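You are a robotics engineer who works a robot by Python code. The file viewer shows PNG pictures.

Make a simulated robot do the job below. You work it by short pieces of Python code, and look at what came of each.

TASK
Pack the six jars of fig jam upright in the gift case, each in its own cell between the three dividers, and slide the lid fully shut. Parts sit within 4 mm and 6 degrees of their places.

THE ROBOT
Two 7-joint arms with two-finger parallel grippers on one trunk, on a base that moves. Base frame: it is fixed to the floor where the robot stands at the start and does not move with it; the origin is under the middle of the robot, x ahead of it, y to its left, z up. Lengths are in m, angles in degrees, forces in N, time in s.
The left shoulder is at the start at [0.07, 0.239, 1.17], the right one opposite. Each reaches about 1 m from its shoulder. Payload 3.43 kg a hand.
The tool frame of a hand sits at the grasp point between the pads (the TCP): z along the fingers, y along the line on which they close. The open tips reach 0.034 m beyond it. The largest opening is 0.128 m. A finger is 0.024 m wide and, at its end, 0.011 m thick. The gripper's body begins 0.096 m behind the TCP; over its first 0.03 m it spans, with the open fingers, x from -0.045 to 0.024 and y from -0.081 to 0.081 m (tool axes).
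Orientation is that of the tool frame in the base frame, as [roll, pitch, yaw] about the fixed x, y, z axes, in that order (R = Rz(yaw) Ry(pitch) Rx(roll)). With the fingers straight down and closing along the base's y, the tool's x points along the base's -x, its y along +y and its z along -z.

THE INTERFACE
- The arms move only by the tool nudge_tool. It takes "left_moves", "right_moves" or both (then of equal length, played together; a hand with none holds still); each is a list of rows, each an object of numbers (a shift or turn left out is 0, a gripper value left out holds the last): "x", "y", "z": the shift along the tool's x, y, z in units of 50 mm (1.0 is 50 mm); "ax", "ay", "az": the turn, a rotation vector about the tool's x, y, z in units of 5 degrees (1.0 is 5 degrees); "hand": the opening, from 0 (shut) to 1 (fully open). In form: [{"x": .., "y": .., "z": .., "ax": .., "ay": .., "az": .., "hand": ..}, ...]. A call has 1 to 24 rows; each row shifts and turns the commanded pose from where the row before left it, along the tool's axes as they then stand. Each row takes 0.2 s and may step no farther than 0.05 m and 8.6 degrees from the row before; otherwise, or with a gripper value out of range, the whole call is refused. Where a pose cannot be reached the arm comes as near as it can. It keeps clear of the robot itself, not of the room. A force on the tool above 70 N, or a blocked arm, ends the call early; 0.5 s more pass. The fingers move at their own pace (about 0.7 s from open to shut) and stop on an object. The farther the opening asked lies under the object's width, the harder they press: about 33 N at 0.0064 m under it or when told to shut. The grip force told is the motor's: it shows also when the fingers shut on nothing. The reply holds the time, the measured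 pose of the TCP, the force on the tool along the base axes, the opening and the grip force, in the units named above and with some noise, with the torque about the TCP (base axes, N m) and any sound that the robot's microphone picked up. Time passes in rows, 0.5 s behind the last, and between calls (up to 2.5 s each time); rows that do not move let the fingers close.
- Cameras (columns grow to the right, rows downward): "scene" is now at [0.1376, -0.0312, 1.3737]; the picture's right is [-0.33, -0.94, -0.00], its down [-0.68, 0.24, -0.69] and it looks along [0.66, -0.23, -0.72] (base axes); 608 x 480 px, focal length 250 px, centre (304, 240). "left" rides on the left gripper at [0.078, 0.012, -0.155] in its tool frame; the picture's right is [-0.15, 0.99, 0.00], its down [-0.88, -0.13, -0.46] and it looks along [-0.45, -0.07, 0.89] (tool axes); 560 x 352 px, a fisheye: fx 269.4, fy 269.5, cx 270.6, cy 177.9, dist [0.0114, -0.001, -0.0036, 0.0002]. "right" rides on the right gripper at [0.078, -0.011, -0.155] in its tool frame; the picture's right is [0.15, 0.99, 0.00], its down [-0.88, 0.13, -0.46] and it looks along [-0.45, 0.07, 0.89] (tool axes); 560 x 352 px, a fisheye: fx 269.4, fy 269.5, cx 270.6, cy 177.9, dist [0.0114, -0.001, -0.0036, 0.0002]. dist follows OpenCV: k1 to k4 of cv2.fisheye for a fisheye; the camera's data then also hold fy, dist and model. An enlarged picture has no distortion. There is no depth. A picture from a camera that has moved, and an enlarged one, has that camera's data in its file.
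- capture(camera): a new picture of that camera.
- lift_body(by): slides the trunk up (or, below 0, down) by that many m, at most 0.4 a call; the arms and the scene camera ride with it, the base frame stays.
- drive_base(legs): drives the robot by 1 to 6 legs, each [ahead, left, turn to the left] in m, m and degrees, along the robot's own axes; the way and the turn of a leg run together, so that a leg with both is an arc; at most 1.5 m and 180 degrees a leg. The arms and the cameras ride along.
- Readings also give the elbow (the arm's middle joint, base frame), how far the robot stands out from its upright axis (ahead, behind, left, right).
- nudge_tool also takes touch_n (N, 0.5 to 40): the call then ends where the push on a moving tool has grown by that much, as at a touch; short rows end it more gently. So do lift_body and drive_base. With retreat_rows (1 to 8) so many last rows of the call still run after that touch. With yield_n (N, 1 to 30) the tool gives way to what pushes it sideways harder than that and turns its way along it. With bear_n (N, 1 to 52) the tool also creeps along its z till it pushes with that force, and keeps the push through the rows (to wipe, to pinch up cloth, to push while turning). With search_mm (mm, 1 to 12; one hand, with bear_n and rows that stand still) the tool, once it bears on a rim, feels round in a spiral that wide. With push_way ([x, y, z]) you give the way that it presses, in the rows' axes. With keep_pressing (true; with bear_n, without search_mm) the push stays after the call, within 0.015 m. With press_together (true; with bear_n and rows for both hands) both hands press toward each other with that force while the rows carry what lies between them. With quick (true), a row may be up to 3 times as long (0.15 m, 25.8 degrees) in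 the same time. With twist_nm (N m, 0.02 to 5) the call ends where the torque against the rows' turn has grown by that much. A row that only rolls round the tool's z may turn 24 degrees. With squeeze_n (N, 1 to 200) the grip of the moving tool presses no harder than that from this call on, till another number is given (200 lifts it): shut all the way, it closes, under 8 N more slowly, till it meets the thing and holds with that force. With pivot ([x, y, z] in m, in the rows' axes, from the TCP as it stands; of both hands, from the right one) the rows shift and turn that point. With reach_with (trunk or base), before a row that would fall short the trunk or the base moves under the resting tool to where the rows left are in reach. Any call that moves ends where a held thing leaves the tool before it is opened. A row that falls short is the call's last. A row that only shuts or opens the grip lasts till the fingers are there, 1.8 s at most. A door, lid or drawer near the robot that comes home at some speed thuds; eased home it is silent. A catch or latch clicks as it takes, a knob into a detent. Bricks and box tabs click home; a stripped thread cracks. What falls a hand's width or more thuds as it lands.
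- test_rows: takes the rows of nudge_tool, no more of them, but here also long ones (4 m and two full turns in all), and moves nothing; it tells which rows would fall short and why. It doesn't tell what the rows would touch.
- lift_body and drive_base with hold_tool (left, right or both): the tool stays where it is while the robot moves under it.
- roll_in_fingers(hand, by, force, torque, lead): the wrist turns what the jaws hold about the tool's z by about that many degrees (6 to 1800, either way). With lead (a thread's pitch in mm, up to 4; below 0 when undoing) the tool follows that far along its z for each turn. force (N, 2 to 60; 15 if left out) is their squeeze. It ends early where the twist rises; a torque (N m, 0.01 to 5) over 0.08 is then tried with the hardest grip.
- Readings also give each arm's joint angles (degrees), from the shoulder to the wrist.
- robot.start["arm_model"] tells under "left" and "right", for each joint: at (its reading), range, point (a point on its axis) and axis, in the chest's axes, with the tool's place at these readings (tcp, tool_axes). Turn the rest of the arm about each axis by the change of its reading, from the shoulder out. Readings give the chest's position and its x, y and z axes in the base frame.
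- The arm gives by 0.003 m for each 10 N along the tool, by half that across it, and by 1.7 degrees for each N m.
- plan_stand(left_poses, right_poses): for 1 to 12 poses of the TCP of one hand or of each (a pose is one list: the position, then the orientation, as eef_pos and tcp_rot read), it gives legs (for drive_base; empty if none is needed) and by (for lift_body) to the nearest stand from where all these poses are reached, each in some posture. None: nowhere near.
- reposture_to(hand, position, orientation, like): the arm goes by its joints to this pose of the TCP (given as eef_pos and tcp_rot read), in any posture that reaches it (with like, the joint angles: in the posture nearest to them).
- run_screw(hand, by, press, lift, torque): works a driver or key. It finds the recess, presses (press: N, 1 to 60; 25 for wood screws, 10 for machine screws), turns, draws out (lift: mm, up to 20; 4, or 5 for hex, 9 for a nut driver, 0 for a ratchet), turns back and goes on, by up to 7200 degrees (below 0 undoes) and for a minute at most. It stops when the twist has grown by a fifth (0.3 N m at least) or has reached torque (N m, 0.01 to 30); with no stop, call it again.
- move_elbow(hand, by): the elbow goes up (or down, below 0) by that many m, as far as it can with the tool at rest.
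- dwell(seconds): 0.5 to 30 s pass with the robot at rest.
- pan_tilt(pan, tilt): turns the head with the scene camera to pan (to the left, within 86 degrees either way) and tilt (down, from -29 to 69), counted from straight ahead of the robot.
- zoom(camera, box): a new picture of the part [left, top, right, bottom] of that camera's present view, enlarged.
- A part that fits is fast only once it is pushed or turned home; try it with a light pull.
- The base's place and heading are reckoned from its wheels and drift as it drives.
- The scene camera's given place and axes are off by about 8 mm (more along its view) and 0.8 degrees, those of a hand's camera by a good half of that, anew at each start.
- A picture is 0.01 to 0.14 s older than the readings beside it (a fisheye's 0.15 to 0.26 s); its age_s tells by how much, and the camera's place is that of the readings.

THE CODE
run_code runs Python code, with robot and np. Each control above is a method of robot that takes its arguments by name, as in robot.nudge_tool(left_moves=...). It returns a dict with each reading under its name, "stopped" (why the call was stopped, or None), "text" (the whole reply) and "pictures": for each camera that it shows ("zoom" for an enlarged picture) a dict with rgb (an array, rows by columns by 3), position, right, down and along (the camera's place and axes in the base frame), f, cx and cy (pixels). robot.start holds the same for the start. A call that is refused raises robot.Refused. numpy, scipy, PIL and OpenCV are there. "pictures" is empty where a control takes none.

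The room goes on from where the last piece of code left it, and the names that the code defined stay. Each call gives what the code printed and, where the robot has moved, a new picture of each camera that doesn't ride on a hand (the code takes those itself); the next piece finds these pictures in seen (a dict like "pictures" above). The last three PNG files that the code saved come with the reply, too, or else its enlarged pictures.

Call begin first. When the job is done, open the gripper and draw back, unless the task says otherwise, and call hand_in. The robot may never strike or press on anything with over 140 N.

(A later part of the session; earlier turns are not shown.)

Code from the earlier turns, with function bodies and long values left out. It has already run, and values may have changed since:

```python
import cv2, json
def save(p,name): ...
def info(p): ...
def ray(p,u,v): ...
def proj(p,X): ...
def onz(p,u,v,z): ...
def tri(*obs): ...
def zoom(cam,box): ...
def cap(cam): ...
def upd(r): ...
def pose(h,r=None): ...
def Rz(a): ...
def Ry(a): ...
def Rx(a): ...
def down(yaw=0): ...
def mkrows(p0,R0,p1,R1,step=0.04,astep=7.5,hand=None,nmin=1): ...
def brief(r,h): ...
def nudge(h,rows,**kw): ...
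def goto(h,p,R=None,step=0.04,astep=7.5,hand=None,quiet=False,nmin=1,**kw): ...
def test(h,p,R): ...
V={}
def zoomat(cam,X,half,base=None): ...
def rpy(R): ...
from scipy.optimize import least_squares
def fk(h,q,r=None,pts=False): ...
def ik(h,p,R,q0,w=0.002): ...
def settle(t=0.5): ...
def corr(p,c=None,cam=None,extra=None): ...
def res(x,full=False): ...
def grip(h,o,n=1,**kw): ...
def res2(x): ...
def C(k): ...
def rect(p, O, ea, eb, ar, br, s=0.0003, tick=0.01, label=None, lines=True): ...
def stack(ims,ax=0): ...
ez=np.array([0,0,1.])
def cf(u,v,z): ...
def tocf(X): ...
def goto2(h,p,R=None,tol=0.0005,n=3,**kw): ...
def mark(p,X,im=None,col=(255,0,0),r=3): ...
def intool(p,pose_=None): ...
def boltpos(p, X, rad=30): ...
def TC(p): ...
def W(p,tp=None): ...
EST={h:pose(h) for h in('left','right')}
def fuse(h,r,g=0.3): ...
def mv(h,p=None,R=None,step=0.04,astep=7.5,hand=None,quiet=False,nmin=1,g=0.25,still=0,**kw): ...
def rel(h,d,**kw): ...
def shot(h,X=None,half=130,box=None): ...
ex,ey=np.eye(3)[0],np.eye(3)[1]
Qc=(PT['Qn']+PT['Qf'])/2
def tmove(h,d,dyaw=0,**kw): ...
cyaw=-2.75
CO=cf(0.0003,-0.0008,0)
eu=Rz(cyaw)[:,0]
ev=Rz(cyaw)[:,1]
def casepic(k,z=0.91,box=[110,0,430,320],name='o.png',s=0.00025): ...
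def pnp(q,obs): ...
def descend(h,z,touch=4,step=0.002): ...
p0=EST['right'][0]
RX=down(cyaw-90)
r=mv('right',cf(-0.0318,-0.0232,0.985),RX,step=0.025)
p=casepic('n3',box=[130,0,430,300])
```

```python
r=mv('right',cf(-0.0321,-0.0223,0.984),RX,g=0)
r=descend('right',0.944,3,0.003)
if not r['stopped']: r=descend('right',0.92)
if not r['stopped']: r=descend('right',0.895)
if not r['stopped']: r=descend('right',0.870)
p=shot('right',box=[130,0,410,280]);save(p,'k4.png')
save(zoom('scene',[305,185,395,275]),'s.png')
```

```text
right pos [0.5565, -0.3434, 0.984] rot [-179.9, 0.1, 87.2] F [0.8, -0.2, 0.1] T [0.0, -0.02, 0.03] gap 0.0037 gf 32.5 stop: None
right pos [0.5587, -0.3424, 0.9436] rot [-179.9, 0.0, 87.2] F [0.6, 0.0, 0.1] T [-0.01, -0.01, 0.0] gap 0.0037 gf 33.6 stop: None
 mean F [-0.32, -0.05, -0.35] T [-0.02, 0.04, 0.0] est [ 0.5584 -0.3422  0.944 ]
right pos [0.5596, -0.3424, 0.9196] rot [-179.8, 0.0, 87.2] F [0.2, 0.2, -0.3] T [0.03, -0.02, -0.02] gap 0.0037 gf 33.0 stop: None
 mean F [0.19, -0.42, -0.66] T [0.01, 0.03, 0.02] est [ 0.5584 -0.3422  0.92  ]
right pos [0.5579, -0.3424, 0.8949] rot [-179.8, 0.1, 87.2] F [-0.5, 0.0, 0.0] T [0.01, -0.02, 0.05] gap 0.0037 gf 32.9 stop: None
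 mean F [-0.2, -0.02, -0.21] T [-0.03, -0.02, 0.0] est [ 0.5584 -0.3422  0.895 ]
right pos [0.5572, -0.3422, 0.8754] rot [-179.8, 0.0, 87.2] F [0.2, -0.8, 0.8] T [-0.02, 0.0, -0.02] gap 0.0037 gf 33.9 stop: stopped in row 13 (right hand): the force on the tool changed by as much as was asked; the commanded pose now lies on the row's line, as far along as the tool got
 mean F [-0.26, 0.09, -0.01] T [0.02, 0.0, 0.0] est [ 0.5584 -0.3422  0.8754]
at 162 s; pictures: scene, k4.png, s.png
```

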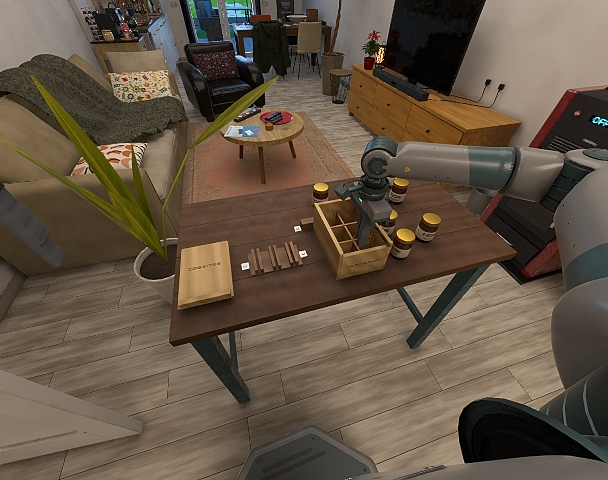

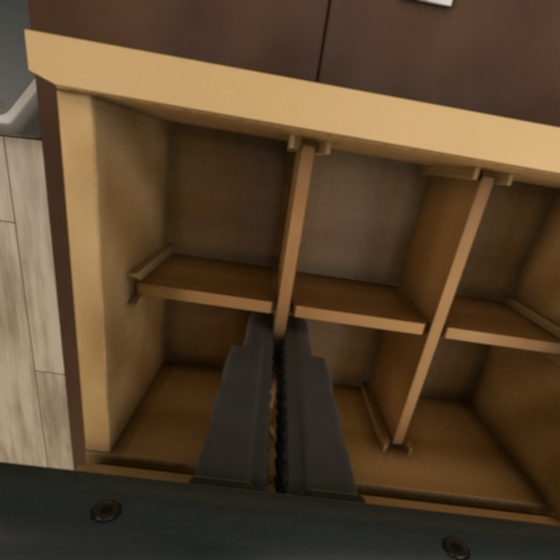

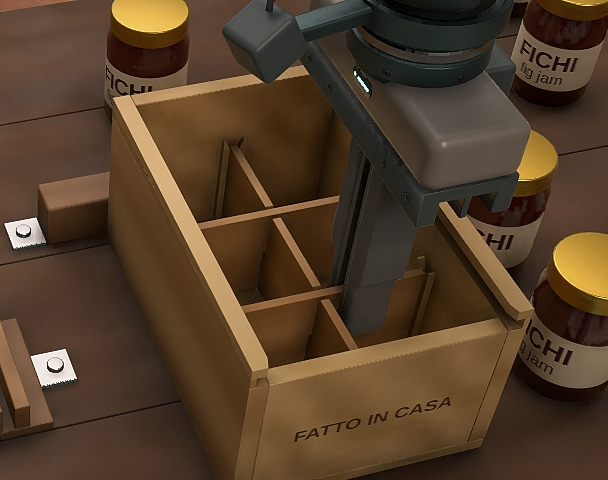

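```python
r=grip('right',0.18,n=2)
p0=EST['right'][0]
r=mv('right',[p0[0],p0[1],1.0],step=0.02)
r=mv('right',[0.66,-0.44,1.04],down(-90),hand=1,step=0.03);settle(0.7)
b=cap('right');b['cam']='right';b['est']=EST['right'];V['p0']=b;save(b,'r.png')
V['p1']=shot('right',box=[120,20,420,320]);save(V['p1'],'p1.png')
r=mv('right',[0.66,-0.58,1.04],down(-90),step=0.03);settle(0.7)
V['p2']=shot('right',box=[120,0,420,300]);save(V['p2'],'p2.png')
```

```text
right pos [0.5585, -0.3427, 0.8764] rot [-179.8, 0.0, 87.2] F [0.4, -1.3, -0.4] T [-0.01, 0.02, -0.03] gap 0.0228 gf 0.1 stop: None
right pos [0.5589, -0.3418, 1.0004] rot [-179.8, 0.0, 87.2] F [-0.1, -1.5, 0.0] T [-0.04, 0.04, 0.01] gap 0.0228 gf 0.0 stop: None
right pos [0.6597, -0.4394, 1.0413] rot [179.9, -0.3, 90.0] F [-0.5, -0.7, -0.6] T [-0.02, 0.0, 0.0] gap 0.128 gf 0.0 stop: None
right pos [0.6604, -0.5794, 1.0407] rot [180.0, -0.4, 90.2] F [-0.4, 0.8, -0.4] T [0.01, -0.02, -0.02] gap 0.128 gf 0.1 stop: None
at 170 s; pictures: scene, r.png, p1.png, p2.png
```

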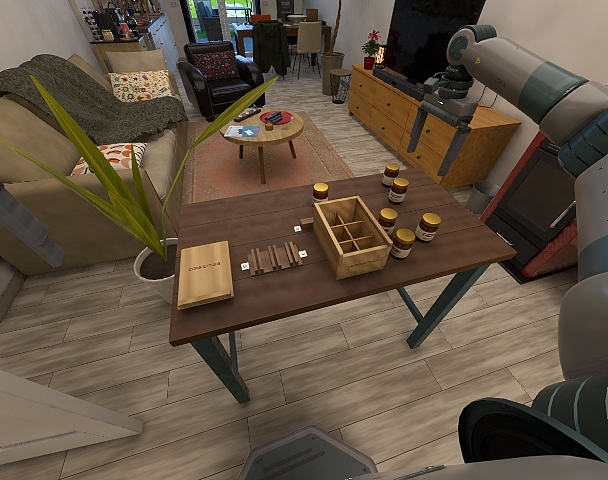

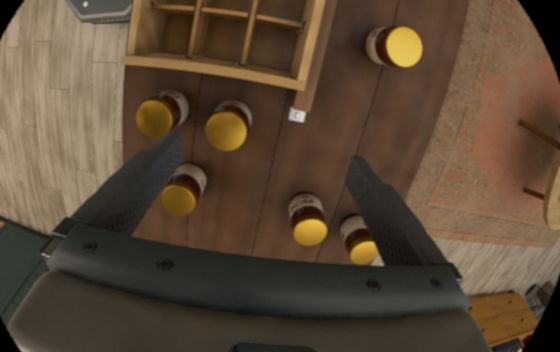

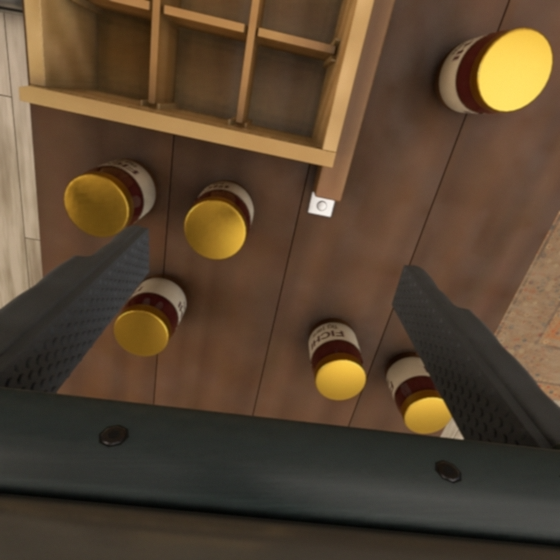

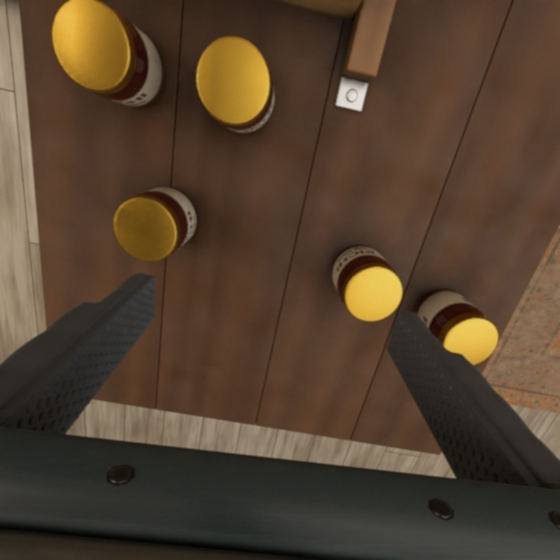

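```python
P1,P2=W(V['p1']),W(V['p2'])
JO={'A':[(P1,98,204),(P2,92,45)],'B':[(P1,215,228),(P2,233,81)],'C':[(P1,141,333),(P2,146,228)],'D':[(P1,340,379),(P2,372,293)],'E':[(P1,427,415),(P2,470,341)],'F':[(P1,514,71),(C('h1'),249,532)]}
J={}
for k,o in JO.items():
    J[k],e=tri(*o);print(k,J[k],e)
ims=[]
for k in 'ABCDEF':
    ims.append(stack([rect(o[0],[J[k][0],J[k][1],0.886],ex,ey,(-0.035,0.035),(0.035,-0.035),s=0.00035,label=k) for o in JO[k]]))
save(stack(ims,1),'o.png')
z=zoom('scene',[400,195,460,255]);save(z,'s.png');V['s2']=z
```

```text
A [ 0.5171 -0.4582  0.8805] [0.0004, 0.0004]
B [ 0.6115 -0.464   0.8808] [0.0001, 0.0001]
C [ 0.5524 -0.5716  0.8862] [0.0005, 0.0005]
D [ 0.7453 -0.5982  0.8842] [0.0, 0.0]
E [ 0.8442 -0.6285  0.8873] [0.0006, 0.0006]
F [ 0.8057 -0.322   0.8858] [0.0, 0.0]
at 170 s; pictures: o.png, s.png
```

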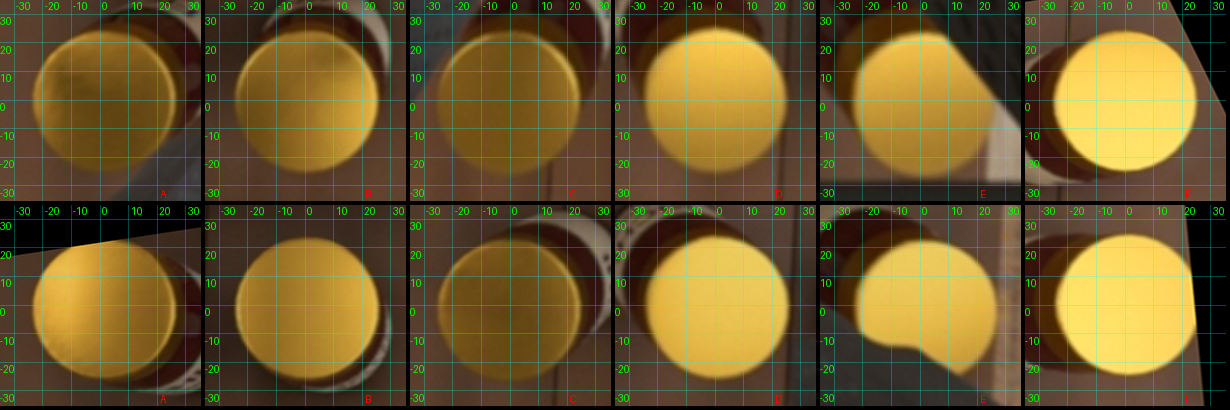

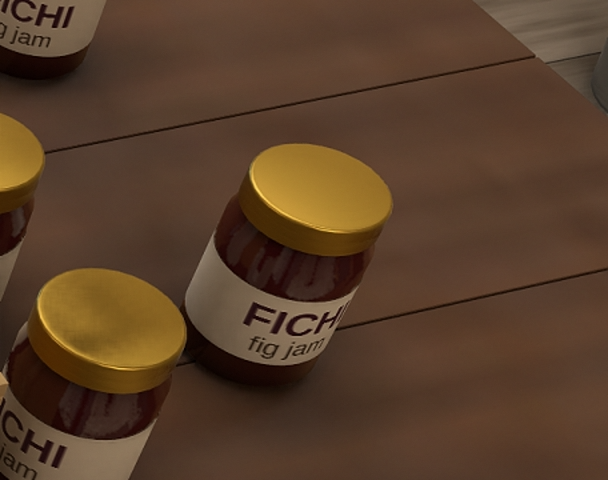

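```python
r=mv('right',[0.52,-0.25,1.12],down(-90),hand=50/128,step=0.035)
cam=np.array(seen['scene']['position'])
def facecam(P,az):
    d=cam-P;d/=np.linalg.norm(d)
    zt=np.array([0,0,-1.]);zt=zt-d*(zt@d);zt/=np.linalg.norm(zt)
    R=np.stack([d,np.cross(zt,d),zt],1); return R@Rz(az)
P=np.array([0.52,-0.25,1.12]);FV={}
for az in (90,45,0):
    R=facecam(P,az)
    r=mv('right',P,R);settle(0.7)
    b=cap('scene');u,v=proj(b,P)[0]
    z=zoom('scene',[int(u-40),int(v-40),int(u+40),int(v+40)]);FV[az]=(z,EST['right'])
ims=[]
for az in (0,45,90):
    z,(t,R)=FV[az];R=R@Rz(-az)
    ims.append(rect(z,t,R[:,1],R[:,2],(0.055,-0.055),(-0.04,0.05),s=0.00025,label=str(az)))
save(stack(ims,1),'o.png')
```

```text
right pos [0.5202, -0.2508, 1.1192] rot [179.9, 0.3, 90.1] F [0.5, 0.1, 0.5] T [-0.02, 0.0, 0.04] gap 0.05 gf 0.1 stop: None
right pos [0.5197, -0.2511, 1.1194] rot [-149.5, 0.1, 59.8] F [0.0, -0.6, 0.4] T [0.01, 0.01, 0.06] gap 0.05 gf 0.0 stop: None
right pos [0.5207, -0.2503, 1.1192] rot [-157.3, -21.0, 100.4] F [-0.4, 0.3, 0.6] T [0.0, 0.01, 0.01] gap 0.05 gf 0.1 stop: None
right pos [0.5193, -0.2506, 1.1202] rot [-180.0, -30.7, 150.1] F [-0.8, -0.3, 0.5] T [0.03, -0.01, 0.01] gap 0.05 gf 0.0 stop: None
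at 181 s; pictures: scene, o.png
```

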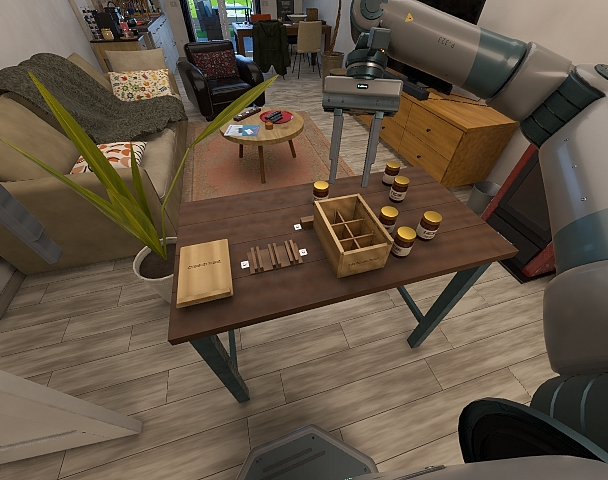

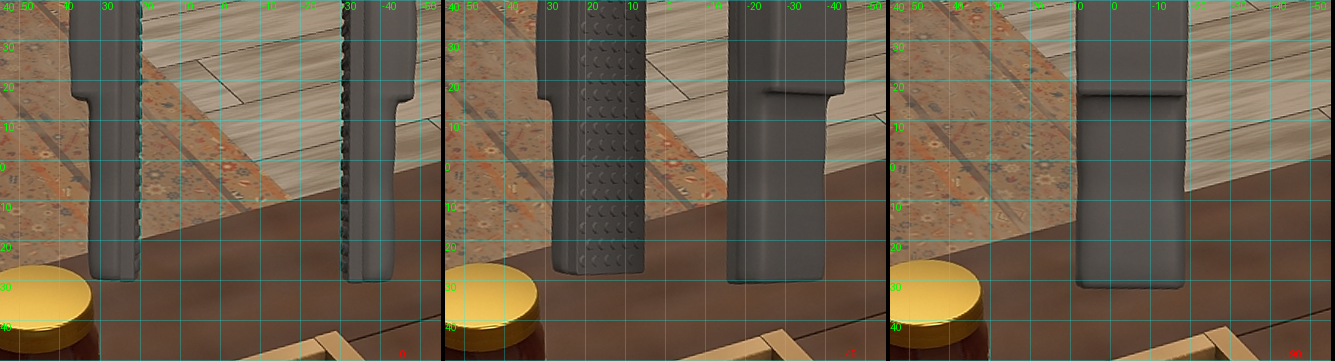

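```python
r=mv('right',[0.53,-0.35,1.05],down(-135),hand=72/128)
for k in J:
    q,e=ik('right',np.array([J[k][0],J[k][1],0.908]),down(-90),np.array([90,50,-90,90,-90,80,-40.]));print(k,np.round(q),round(e,4))
ZJ=0.885
def capfit(p,z,c0,rad=0.025,arc=95,win=0.005,name=None,T=None):
    T=T or TC(p);c=np.array(c0[:2],float);cp=T['position'][:2]
    img=p['rgb'].astype(np.float32);g=cv2.GaussianBlur(img[...,0]*0.5+img[...,1]*0.9-img[...,2]*1.2,(0,0),0.7)
    for it,w in enumerate((win,0.003,0.002)):
        a0=np.arctan2(*(c-cp)[::-1]);A=a0+np.radians(np.linspace(-arc,arc,61));rr=np.arange(rad-w,rad+w,0.0001);pts=[]
        for a in A:
            X=np.c_[c[0]+rr*np.cos(a),c[1]+rr*np.sin(a),np.full(len(rr),z)]
            uv=proj(T,X).astype(np.float32);val=cv2.remap(g,uv[None,:,0],uv[None,:,1],cv2.INTER_LINEAR)[0]
            d=-np.gradient(cv2.GaussianBlur(val[None],(0,0),2)[0]);i=np.argmax(d)
            if d[i]>1.0: pts.append(X[i,:2])
        pts=np.array(pts)
        s=least_squares(lambda x:(np.linalg.norm(pts-x,axis=1)-rad)*1000,c,loss='cauchy',f_scale=0.3,x_scale=0.001);c=s.x
    s2=least_squares(lambda x:(np.linalg.norm(pts-x[:2],axis=1)-x[2])*1000,np.r_[c,rad],loss='cauchy',f_scale=0.3,x_scale=0.001)
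    print('cap fit mm',c*1000,'n',len(pts),'mad',np.median(np.abs(s.fun)).round(2),'free',s2.x*1000)
    if name:
        im=rect(T,[0,0,z],ex,ey,(c0[0]+0.05,c0[0]-0.05),(c0[1]-0.05,c0[1]+0.05),s=0.0002)
        cv2.circle(im,(int(round((c0[0]+0.05-c[0])/0.0002)),int(round((c[1]-c0[1]+0.05)/0.0002))),int(rad/0.0002),(255,0,0),1);save(im,name)
    return s2.x[:2] if abs(s2.x[2]-rad)<0.001 else c
def overjar(k,yaw,d):
    R=down(yaw);P=np.array([J[k][0],J[k][1],0.96])-R@np.array([d,0,0])
    r=mv('right',P+[0,0,0.06],R,hand=72/128,step=0.035,quiet=True);r=mv('right',P,R,step=0.02);settle(0.7)
    p=shot('right',np.array([J[k][0],J[k][1],ZJ]),half=70);V['jar'+k]=p
    return capfit(p,EST['right'][0][2]-ZJ,[d,0],name='o.png')
c=overjar('A',-135,0.0073)
```

```text
right pos [0.5308, -0.3506, 1.0491] rot [179.9, -0.2, 44.9] F [0.0, 0.3, 0.9] T [-0.05, 0.01, 0.01] gap 0.0721 gf 0.0 stop: None
A [ 89.  73. -92. 110. -91.  87. -52.] 0.0001
B [ 92.  62. -97.  91. -89.  85. -61.] 0.0
C [ 88.  74. -91.  91. -91.  87. -73.] 0.0001
D [  88.   37.  -92.   21.  -88.   88. -106.] 0.0008
E [  88.   31.  -92.   10.  -88.   79. -111.] 0.7745
F [ 91.  25. -98.  41. -84.  86. -73.] 0.0001
right pos [0.5126, -0.4622, 0.9599] rot [-179.9, 0.0, 45.0] F [-0.6, 0.4, 0.2] T [0.03, 0.0, 0.01] gap 0.0721 gf 0.0 stop: None
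cap fit mm [6.6028 0.849 ] n 61 mad 0.0 free [ 6.4466  0.8661 24.8755]
at 188 s; pictures: scene, o.png
```

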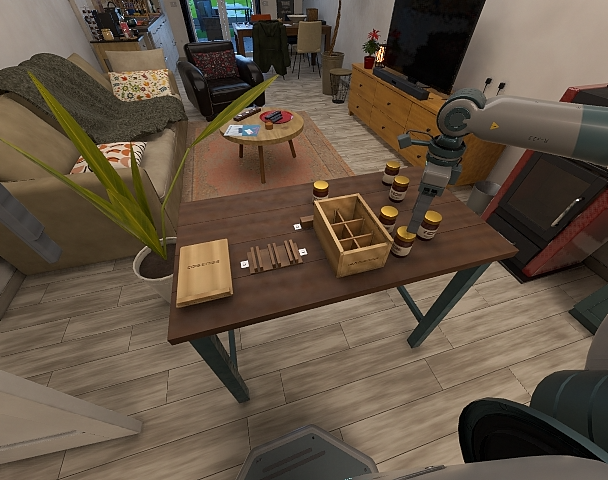

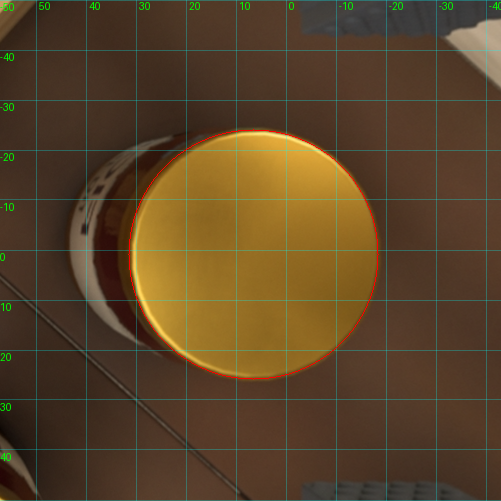

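```python
def gripjar(k,c,d,depth=0.011):
    tmove('right',[c[0]-d,c[1]+0.0004,0],g=0,quiet=True)
    p0=EST['right'][0];zt=ZJ-depth+0.034
    r=mv('right',[p0[0],p0[1],zt],step=0.005,touch_n=4,g=0.1);settle()
    if r['stopped']: return None
    p=shot('right',box=[190,20,370,200]);c=capfit(p,EST['right'][0][2]-ZJ,[d,0],arc=60,name='o1.png')
    if np.linalg.norm(c-[d,-0.0004])>0.0006 and np.linalg.norm(c-[d,0])<0.004: tmove('right',[c[0]-d,c[1]+0.0004,0],g=0,quiet=True)
    r=grip('right',56/128);r=grip('right',0,n=3);print(r.get('right_mean force'))
    r=settle()
    p=shot('right',box=[190,20,370,200]);V['held'+k]=p;save(p,'held.png');return capfit(p,EST['right'][0][2]-ZJ,[d,0],arc=55,name='o2.png')
c=gripjar('A',c,0.0073)
```

```text
right pos [0.5125, -0.4663, 0.9089] rot [-179.9, 0.0, 45.0] F [0.2, 0.4, -0.1] T [0.02, -0.02, 0.01] gap 0.0721 gf 0.1 stop: None
cap fit mm [ 8.7646 -0.9612] n 61 mad 0.1 free [ 8.4128 -0.9199 24.699 ]
right pos [0.5122, -0.4626, 0.9079] rot [-179.9, 0.0, 45.0] F [0.9, -0.5, 0.4] T [-0.01, 0.01, -0.02] gap 0.0563 gf 0.0 stop: None
right pos [0.5123, -0.4628, 0.9079] rot [-179.8, 0.0, 45.0] F [0.3, -0.1, -0.6] T [0.01, -0.03, 0.03] gap 0.05 gf 32.8 stop: None
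[-0.02, -0.12, 0.11]
cap fit mm [ 6.5206 -0.4379] n 61 mad 0.09 free [ 6.0054 -0.3896 24.5486]
at 195 s; pictures: scene, o1.png, held.png, o2.png
```

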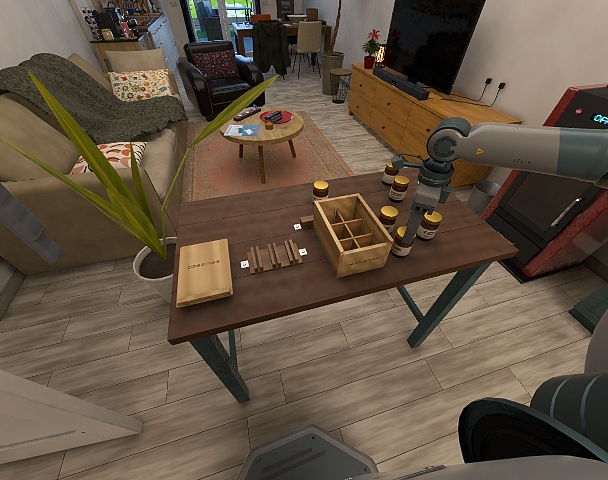

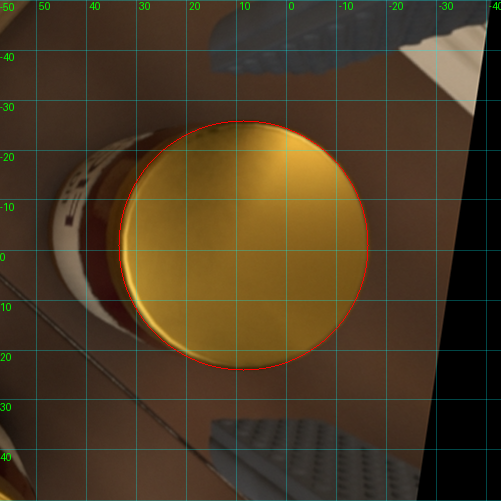

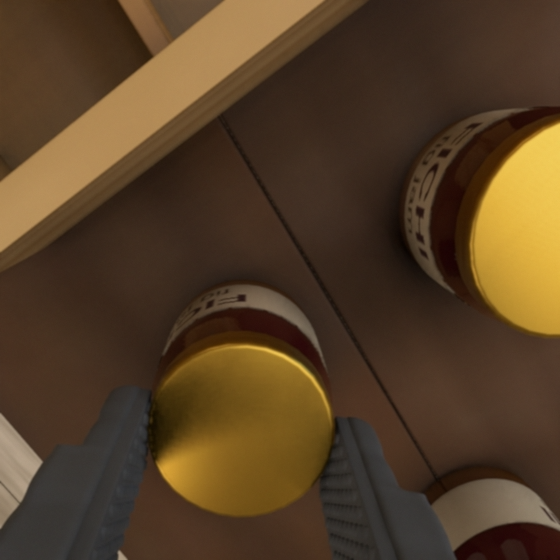

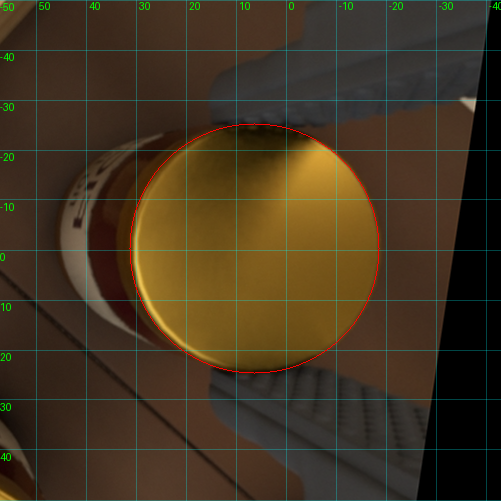

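```python
save(zoom('scene',[380,200,440,260]),'s.png')
r=grip('right',72/128,n=2)
pA=EST['right'][0].copy()
r=mv('right',[pA[0],pA[1],0.94],step=0.015)
r=grip('right',0,n=2)
r=tmove('right',[0.004,0,0],g=0)
r=mv('right',[EST['right'][0][0],EST['right'][0][1],0.924],step=0.01,g=0.2)
e0=EST['right'][0].copy()
r=descend('right',0.905,touch=3,step=0.001)
print(r['text'][-200:])
r=mv('right',[pA[0],pA[1],0.96],step=0.015,g=0)
r=grip('right',72/128,n=2);settle()
p=shot('right',np.array([J['A'][0],J['A'][1],0.88]),half=70)
for z in (0.885,0.881,0.879): capfit(p,EST['right'][0][2]-z,[0.004,0])
```

```text
right pos [0.5124, -0.4629, 0.9078] rot [-179.8, 0.0, 45.0] F [0.3, -0.6, 0.5] T [-0.04, 0.02, -0.01] gap 0.0717 gf 0.1 stop: None
right pos [0.5153, -0.4629, 0.9406] rot [-179.8, 0.0, 45.0] F [0.2, 0.6, -1.2] T [-0.02, 0.0, -0.03] gap 0.0717 gf 0.0 stop: None
right pos [0.5156, -0.4632, 0.9406] rot [-179.7, 0.1, 45.0] F [0.2, 0.4, -0.4] T [-0.01, 0.0, -0.01] gap 0.0 gf 25.5 stop: None
right pos [0.5176, -0.4606, 0.9387] rot [-179.7, 0.1, 45.0] F [0.2, 0.0, 0.3] T [0.02, 0.0, -0.01] gap 0.0 gf 25.7 stop: None
right pos [0.517, -0.4593, 0.9243] rot [-179.7, 0.1, 45.0] F [0.0, 0.0, 0.4] T [0.02, -0.02, 0.04] gap 0.0 gf 26.1 stop: None
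right pos [0.517, -0.4609, 0.9183] rot [-179.7, 0.0, 45.0] F [0.2, -0.2, 0.7] T [-0.01, 0.0, 0.0] gap 0.0 gf 25.9 stop: stopped in row 9 (right hand): the force on the tool changed by as much as was asked; the commanded pose now lies on the row's line, as far along as the tool got
 mean F [0.11, -0.03, 0.61] T [-0.02, -0.02, 0.01] est [ 0.5164 -0.4603  0.9183]
4, 1.0]]
head pan, tilt: [-19.2, 45.8]
stopped in row 9 (right hand): the force on the tool changed by as much as was asked; the commanded pose now lies on the row's line, as far along as the tool got
right pos [0.5134, -0.4628, 0.959] rot [-179.7, 0.0, 45.0] F [-0.4, -0.3, -0.3] T [-0.02, 0.0, 0.01] gap 0.0 gf 25.5 stop: None
right pos [0.5135, -0.4629, 0.9589] rot [-179.9, -0.1, 45.0] F [-0.1, 0.5, 0.8] T [-0.02, 0.01, -0.01] gap 0.072 gf 0.0 stop: None
cap fit mm [ 6.4328 -0.0186] n 61 mad 0.0 free [ 6.2225 -0.0045 24.8331]
cap fit mm [4.6745 0.2132] n 61 mad 0.1 free [ 5.0268  0.1538 25.2898]
cap fit mm [3.7973 0.3482] n 61 mad 0.1 free [ 4.3839  0.2372 25.4953]
at 205 s; pictures: scene, s.png
```

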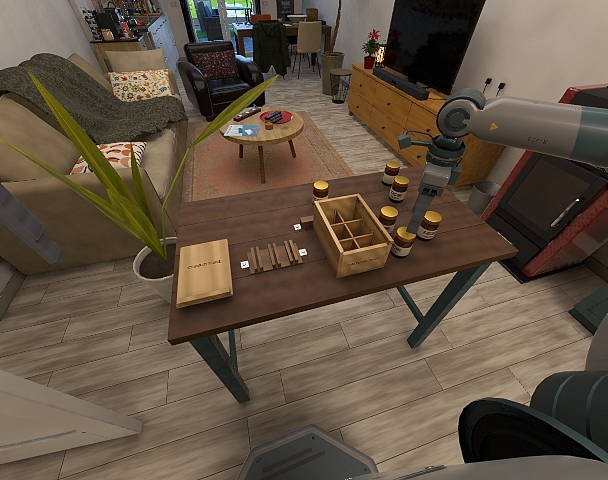

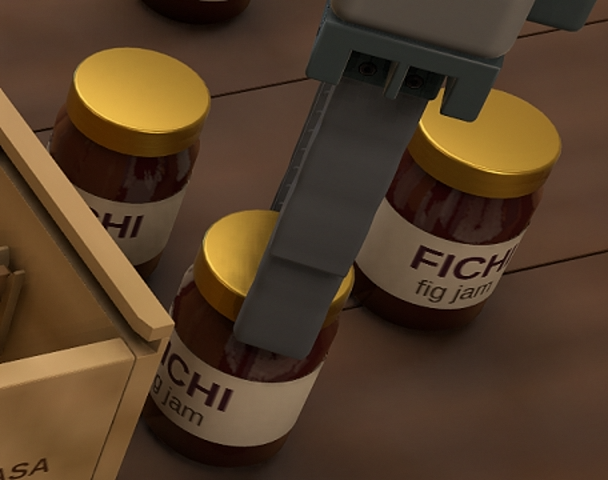

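```python
ZJ=0.8832
c=capfit(p,EST['right'][0][2]-ZJ,[0.005,0])
c=gripjar('A',c,0.0073,depth=0.0105)
r=rel('right',[0,0,0.02],step=0.005);r=settle();print(r['right_mean force'],r['right_ft_torque'])
r=rel('right',[0,0,0.115],step=0.015);r=settle();print(r['right_mean force'],r['right_ft_torque'])
p=shot('right',box=[190,20,370,200]);c=capfit(p,0.0235,[0.007,0],arc=55,name='o2.png')
```

```text
cap fit mm [5.6374 0.0718] n 61 mad 0.0 free [ 5.6793  0.0676 25.0336]
right pos [0.5126, -0.4656, 0.9074] rot [-179.9, -0.1, 45.0] F [0.7, -0.1, -0.9] T [0.02, 0.02, -0.01] gap 0.072 gf 0.0 stop: None
cap fit mm [ 8.9022 -0.5369] n 61 mad 0.01 free [ 8.8147 -0.5263 24.9251]
right pos [0.512, -0.4646, 0.9064] rot [-179.9, -0.1, 45.0] F [0.0, 0.5, -0.8] T [0.0, -0.01, 0.0] gap 0.056 gf 0.0 stop: None
right pos [0.512, -0.4645, 0.9064] rot [-179.8, 0.0, 45.0] F [-0.5, -0.3, 0.9] T [-0.03, -0.06, -0.02] gap 0.0498 gf 32.5 stop: None
[-0.29, 0.19, 0.2]
cap fit mm [ 7.7114 -0.2979] n 61 mad 0.01 free [ 7.3484 -0.2722 24.6799]
right pos [0.5134, -0.4628, 0.9276] rot [-179.7, 0.0, 45.0] F [0.3, -0.5, -3.1] T [-0.02, 0.02, 0.02] gap 0.0498 gf 33.5 stop: None
[0.54, 0.17, -2.56] [-0.03, 0.03, 0.04]
right pos [0.511, -0.4651, 1.0423] rot [-179.7, 0.0, 45.0] F [0.5, -0.1, -2.3] T [0.03, 0.02, 0.02] gap 0.0498 gf 32.7 stop: None
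[-0.12, -0.13, -2.98] [-0.05, 0.0, -0.05]
cap fit mm [ 7.8933 -0.2096] n 61 mad 0.09 free [ 7.7954 -0.2051 24.9132]
at 217 s; pictures: scene, o1.png, held.png, o2.png
```

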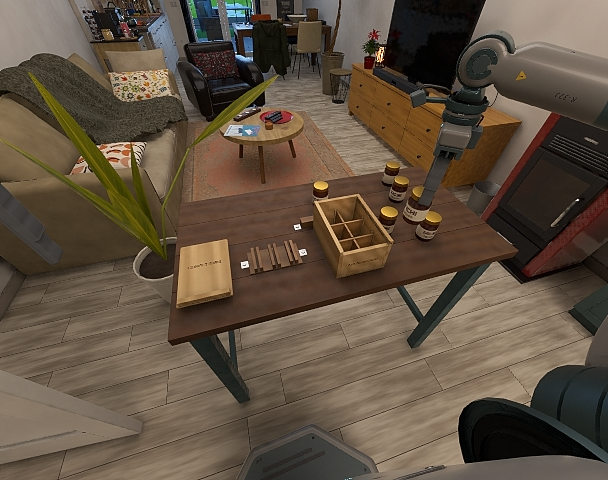

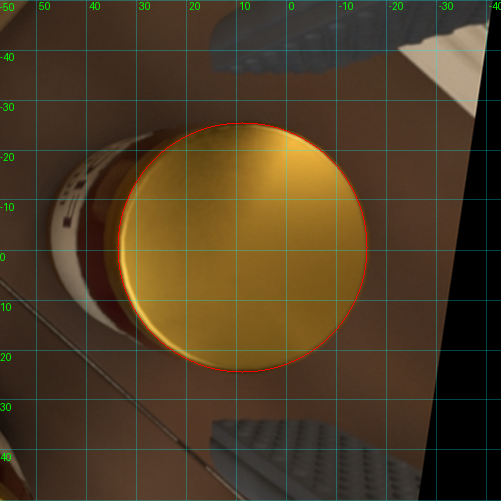

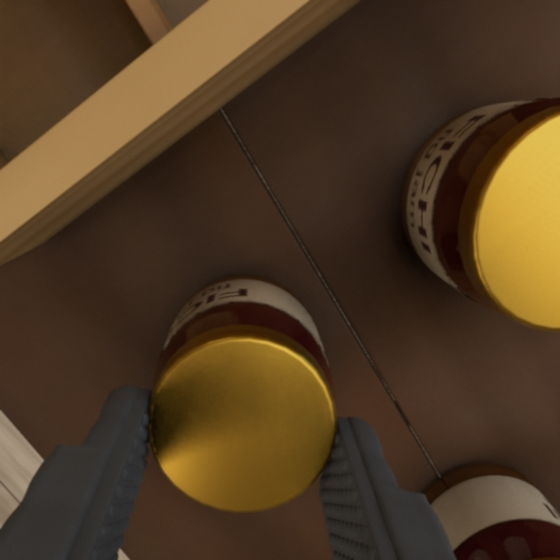

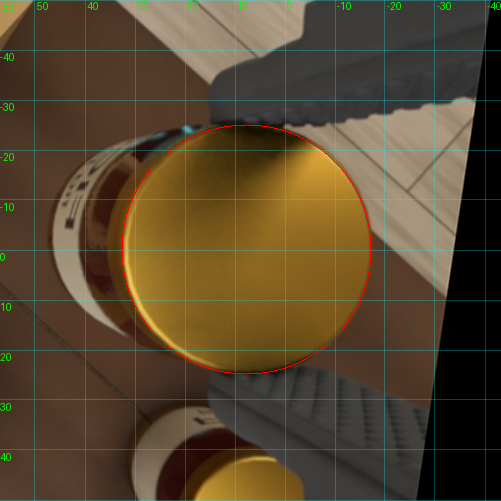

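```python
HL=0.1047
def casefit(p,name='o.png',z=0.910,free_z=True,win=0.004):
    Wp=W(p);img=p['rgb'].astype(np.float32);g=cv2.GaussianBlur(img[...,0]*0.8+img[...,1]*0.6-img[...,2]*0.6,(0,0),0.6)
    E=[] # point, outward normal (bright -> dark)
    for u in np.linspace(-0.095,0.09,30):
        for s_ in(1,-1): E+=[((u,s_*0.072),(0,s_)),((u,s_*0.062),(0,-s_))]
    for v in np.linspace(-0.058,0.058,24): E+=[((HL,v),(1,0)),((HL-0.01,v),(-1,0))]
    for v in (0.067,0.068,0.069,0.07,-0.067,-0.068,-0.069,-0.07): E+=[((-HL,v),(-1,0))]*2
    Pm=np.array([e[0] for e in E]);N=np.array([e[1] for e in E],float)
    def w3(x,P):
        c,s_=np.cos(x[2]),np.sin(x[2]);Q=P@np.array([[c,s_],[-s_,c]])+x[:2]
        return CO+Q[:,:1]*eu+Q[:,1:]*ev+(z+x[3])*ez
    x=np.zeros(4)
    for w in (win,0.002,0.0015):
        rr=np.arange(-w,w,0.0001);obs=[]
        for i,(P,n) in enumerate(zip(Pm,N)):
            uv=proj(Wp,w3(x,P+rr[:,None]*n)).astype(np.float32)
            if uv.min()<2 or uv.max()>557: continue
            val=cv2.remap(g,uv[None,:,0],uv[None,:,1],cv2.INTER_LINEAR)[0]
            d=-np.gradient(cv2.GaussianBlur(val[None],(0,0),1.5)[0]);j=np.argmax(d)
            inside=val[max(j-12,0)]
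            if d[j]>1.5 and 1<j<len(rr)-2 and inside>130: obs.append((i,uv[j]))
        I=[o[0] for o in obs];rays=[ray(Wp,*o[1]) for o in obs];O=rays[0][0];D=np.array([r_[1] for r_ in rays])
        def f(x):
            X=O+D*((z+x[3]-O[2])/D[:,2])[:,None]-CO;Q=np.c_[X@eu,X@ev]-x[:2]
            c,s_=np.cos(x[2]),np.sin(x[2]);Q=Q@np.array([[c,-s_],[s_,c]])
            return np.r_[((Q-Pm[I])*N[I]).sum(1)*1000,x[3]*(100 if free_z else 1e5)]
        s=least_squares(f,x,loss='cauchy',f_scale=0.3,x_scale=0.001);x=s.x
    good=np.abs(s.fun[:-1])<0.5
    print('case du,dv %.1f %.1f mm, dyaw %.2f, dz %.1f; inliers %d/%d (u-edges %d)'%(x[0]*1e3,x[1]*1e3,np.degrees(x[2]),x[3]*1e3,good.sum(),len(I),(np.abs(N[I][good][:,0])>0).sum()))
    if name:
        S=0.0003;im=rect(Wp,cf(0,0,z+x[3]),eu,ev,(-0.12,0.12),(0.09,-0.09),s=S)
        X=w3(x,Pm[I])-CO
        for q,gd in zip(X,good): cv2.circle(im,(int(round((q@eu+0.12)/S)),int(round((0.09-q@ev)/S))),1,(255,0,0) if gd else (0,0,255),-1)
        save(im,name)
    return x
def cellpose(cu,cv,yaw,cj,z,x=np.zeros(4)):
    R=down(cyaw+yaw);a=x[2]
    return cf(cu+x[0]-a*cv,cv+x[1]+a*cu,z)-R@np.array([cj[0],cj[1],0]),R
cj=np.array([0.0074,-0.0003]);cell=(0.065-0.0007,0.03225-0.0007);yaw=-135
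P,R=cellpose(*cell,yaw,cj,1.04)
r=mv('right',P,R,step=0.02);r=mv('right',P-[0,0,0.015],R,step=0.02);settle(0.7)
p=shot('right',box=[110,0,430,320]);save(p,'p.png');x=casefit(p)
save(zoom('scene',[295,150,405,280]),'s.png')
```

```text
right pos [0.6523, -0.2976, 1.0416] rot [179.9, -0.2, 42.3] F [-0.1, 0.0, -2.0] T [0.0, 0.0, 0.0] gap 0.0498 gf 33.0 stop: None
right pos [0.6512, -0.2981, 1.0252] rot [179.9, -0.2, 42.3] F [0.1, -0.4, -2.9] T [-0.02, 0.04, -0.03] gap 0.0498 gf 33.0 stop: None
case du,dv 1.0 1.6 mm, dyaw -0.15, dz 0.7; inliers 132/137 (u-edges 38)
at 221 s; pictures: scene, p.png, o.png, s.png
```

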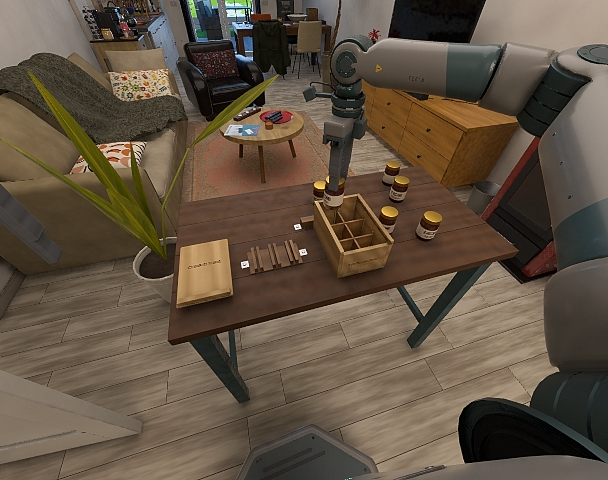

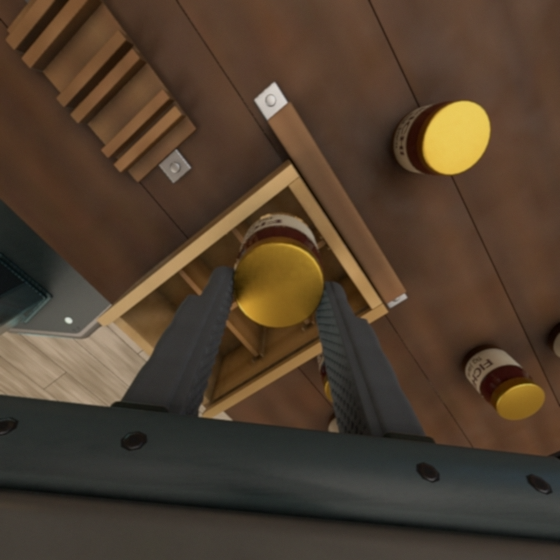

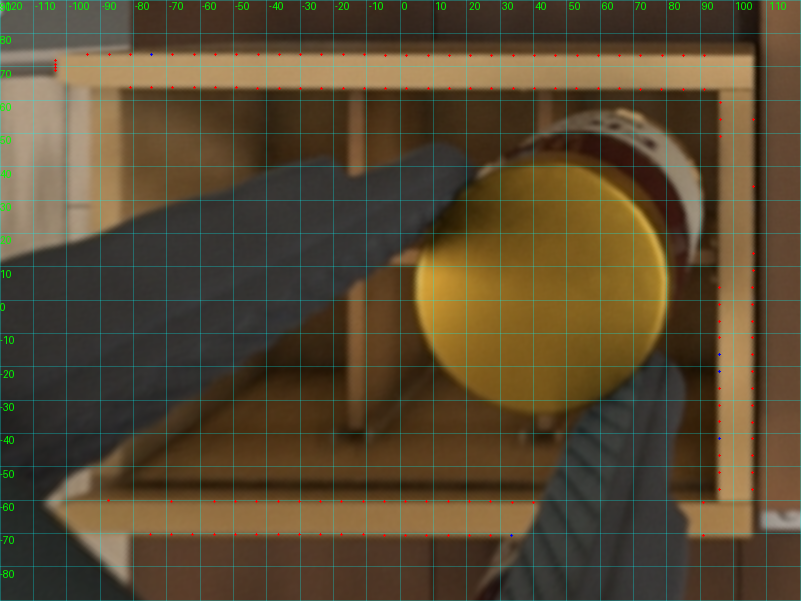

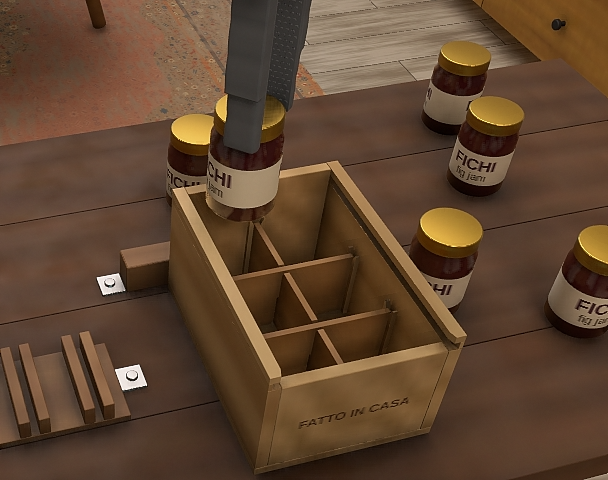

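```python
def stage(z,cell,yaw,cj,x,touch=3,fit=True):
    P,R=cellpose(*cell,yaw,cj,EST['right'][0][2],x)
    if np.linalg.norm(P-EST['right'][0])>0.0003: mv('right',P,R,g=0,quiet=True)
    r=descend('right',z,touch,0.003)
    if fit:
        p=shot('right',box=[110,0,430,320]);save(p,'p.png');x=casefit(p,name=None)
    return r,x
r,x=stage(0.985,cell,yaw,cj,x)
if not r['stopped']: r,x=stage(0.95,cell,yaw,cj,x)
p=shot('right',box=[170,0,390,220]);save(p,'p.png')
c=capfit(p,0.0245,[0.007,0],arc=55)
save(zoom('scene',[305,170,385,260]),'s.png')
```

```text
right pos [0.6537, -0.296, 0.9844] rot [179.9, -0.1, 42.3] F [0.1, 0.6, -3.1] T [-0.01, 0.0, 0.03] gap 0.0498 gf 32.8 stop: None
 mean F [0.06, -0.31, -2.76] T [-0.01, 0.03, 0.0] est [ 0.6532 -0.2968  0.985 ]
case du,dv 0.4 1.6 mm, dyaw -0.15, dz 1.0; inliers 103/111 (u-edges 18)
right pos [0.6534, -0.2961, 0.9492] rot [179.9, -0.1, 42.3] F [-0.6, -0.5, -2.0] T [-0.04, 0.01, -0.03] gap 0.0498 gf 33.3 stop: None
 mean F [0.12, -0.12, -2.62] T [-0.01, 0.04, -0.02] est [ 0.6525 -0.2968  0.95  ]
case du,dv 0.5 2.0 mm, dyaw -0.18, dz 1.2; inliers 107/123 (u-edges 34)
cap fit mm [ 7.3035 -0.4377] n 61 mad 0.11 free [ 7.6453 -0.4565 25.298 ]
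at 229 s; pictures: scene, p.png, s.png
```

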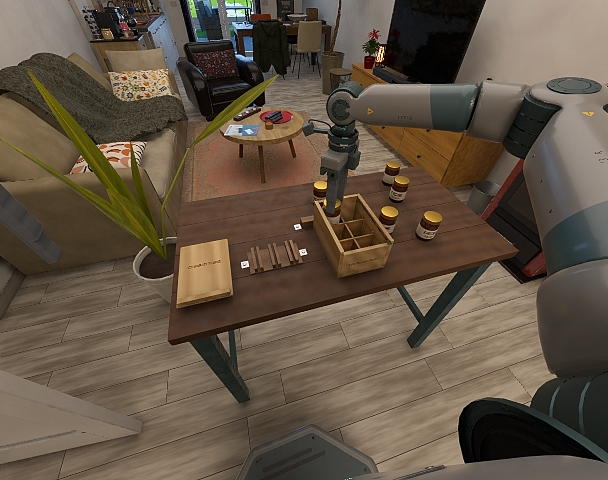

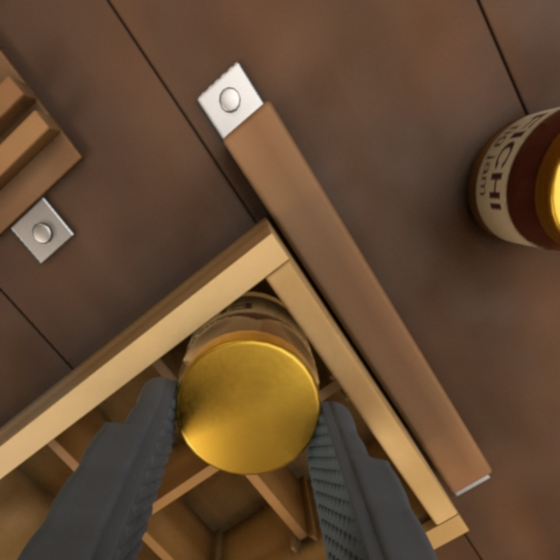

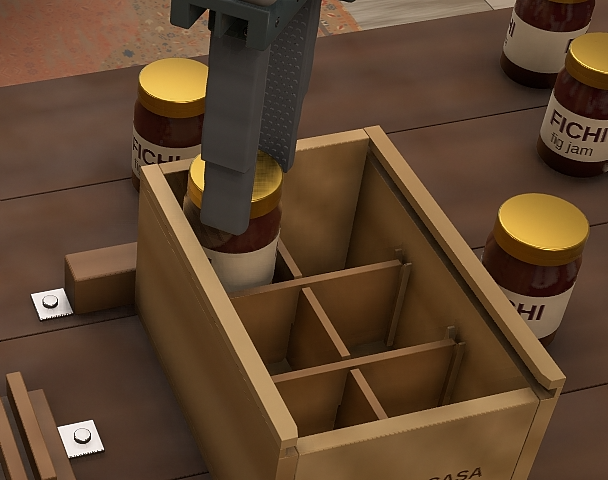

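```python
r=descend('right',0.908,3.5,0.002)
p=shot('right',box=[170,0,390,220]);save(p,'p.png')
save(zoom('scene',[305,170,385,260]),'s.png')
```

```text
right pos [0.6526, -0.2964, 0.915] rot [179.9, -0.1, 42.3] F [0.0, -0.9, -2.5] T [-0.07, 0.03, 0.0] gap 0.0498 gf 32.9 stop: stopped in row 20 (right hand): the force on the tool changed by as much as was asked; the commanded pose now lies on the row's line, as far along as the tool got
 mean F [-0.42, -0.12, -2.39] T [-0.01, 0.02, 0.0] est [ 0.6525 -0.2968  0.915 ]
at 234 s; pictures: scene, p.png, s.png
```

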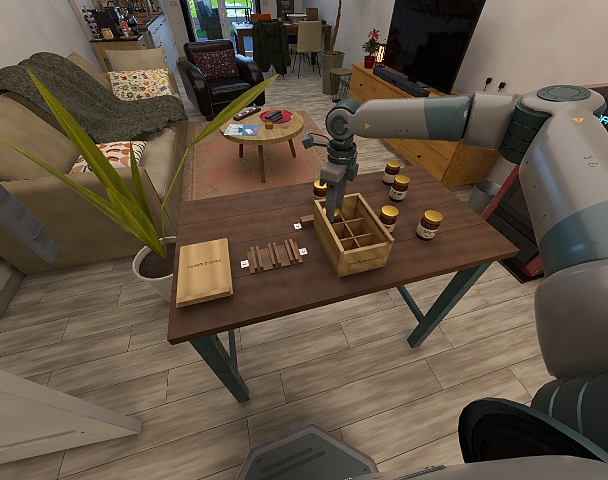

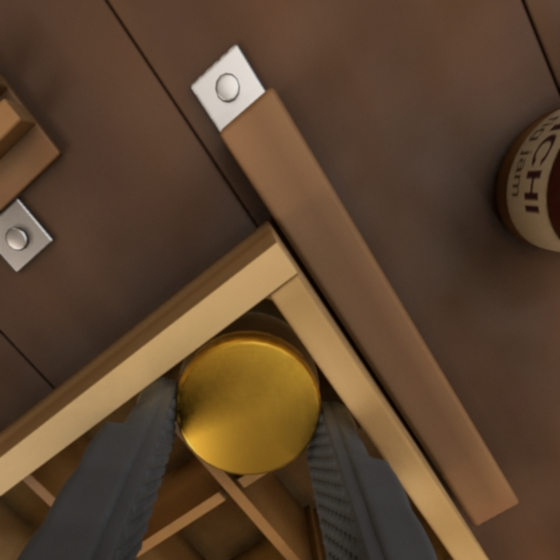

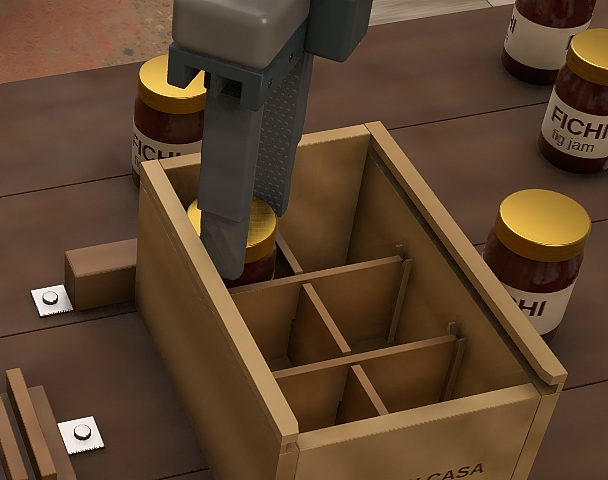

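```python
def release(op=53.6):
    for i in range(3):
        rel('right',[0,0,-0.0005],g=0,quiet=True);r=settle();print(r['right_mean force'])
        if r['right_mean force'][2]>-1.2: break
    r=grip('right',op/128,n=3);print(r.get('right_mean force'))
    p0=EST['right'][0]
    r=mv('right',[p0[0],p0[1],0.955],step=0.003,touch_n=4,g=0);
    return r
r=release()
r=rel('right',[0,0,0.05],step=0.02,hand=72/128);settle()
p=shot('right',box=[110,0,430,320]);save(p,'p.png')
save(zoom('scene',[305,170,395,270]),'s.png')
```

```text
[0.18, -0.45, -0.5]
right pos [0.6518, -0.2976, 0.9152] rot [-180.0, 0.2, 42.3] F [0.4, 0.1, -0.1] T [0.01, -0.02, -0.01] gap 0.0519 gf 0.5 stop: None
[-0.07, -0.32, 0.29]
right pos [0.6513, -0.2967, 0.9556] rot [179.7, 0.1, 42.2] F [-0.7, -0.1, 0.4] T [0.01, 0.02, 0.01] gap 0.0535 gf 0.0 stop: None
right pos [0.6527, -0.2962, 1.0045] rot [179.7, 0.1, 42.2] F [0.2, 0.7, 0.4] T [0.03, 0.01, -0.02] gap 0.0716 gf 0.0 stop: None
at 241 s; pictures: scene, p.png, s.png
```

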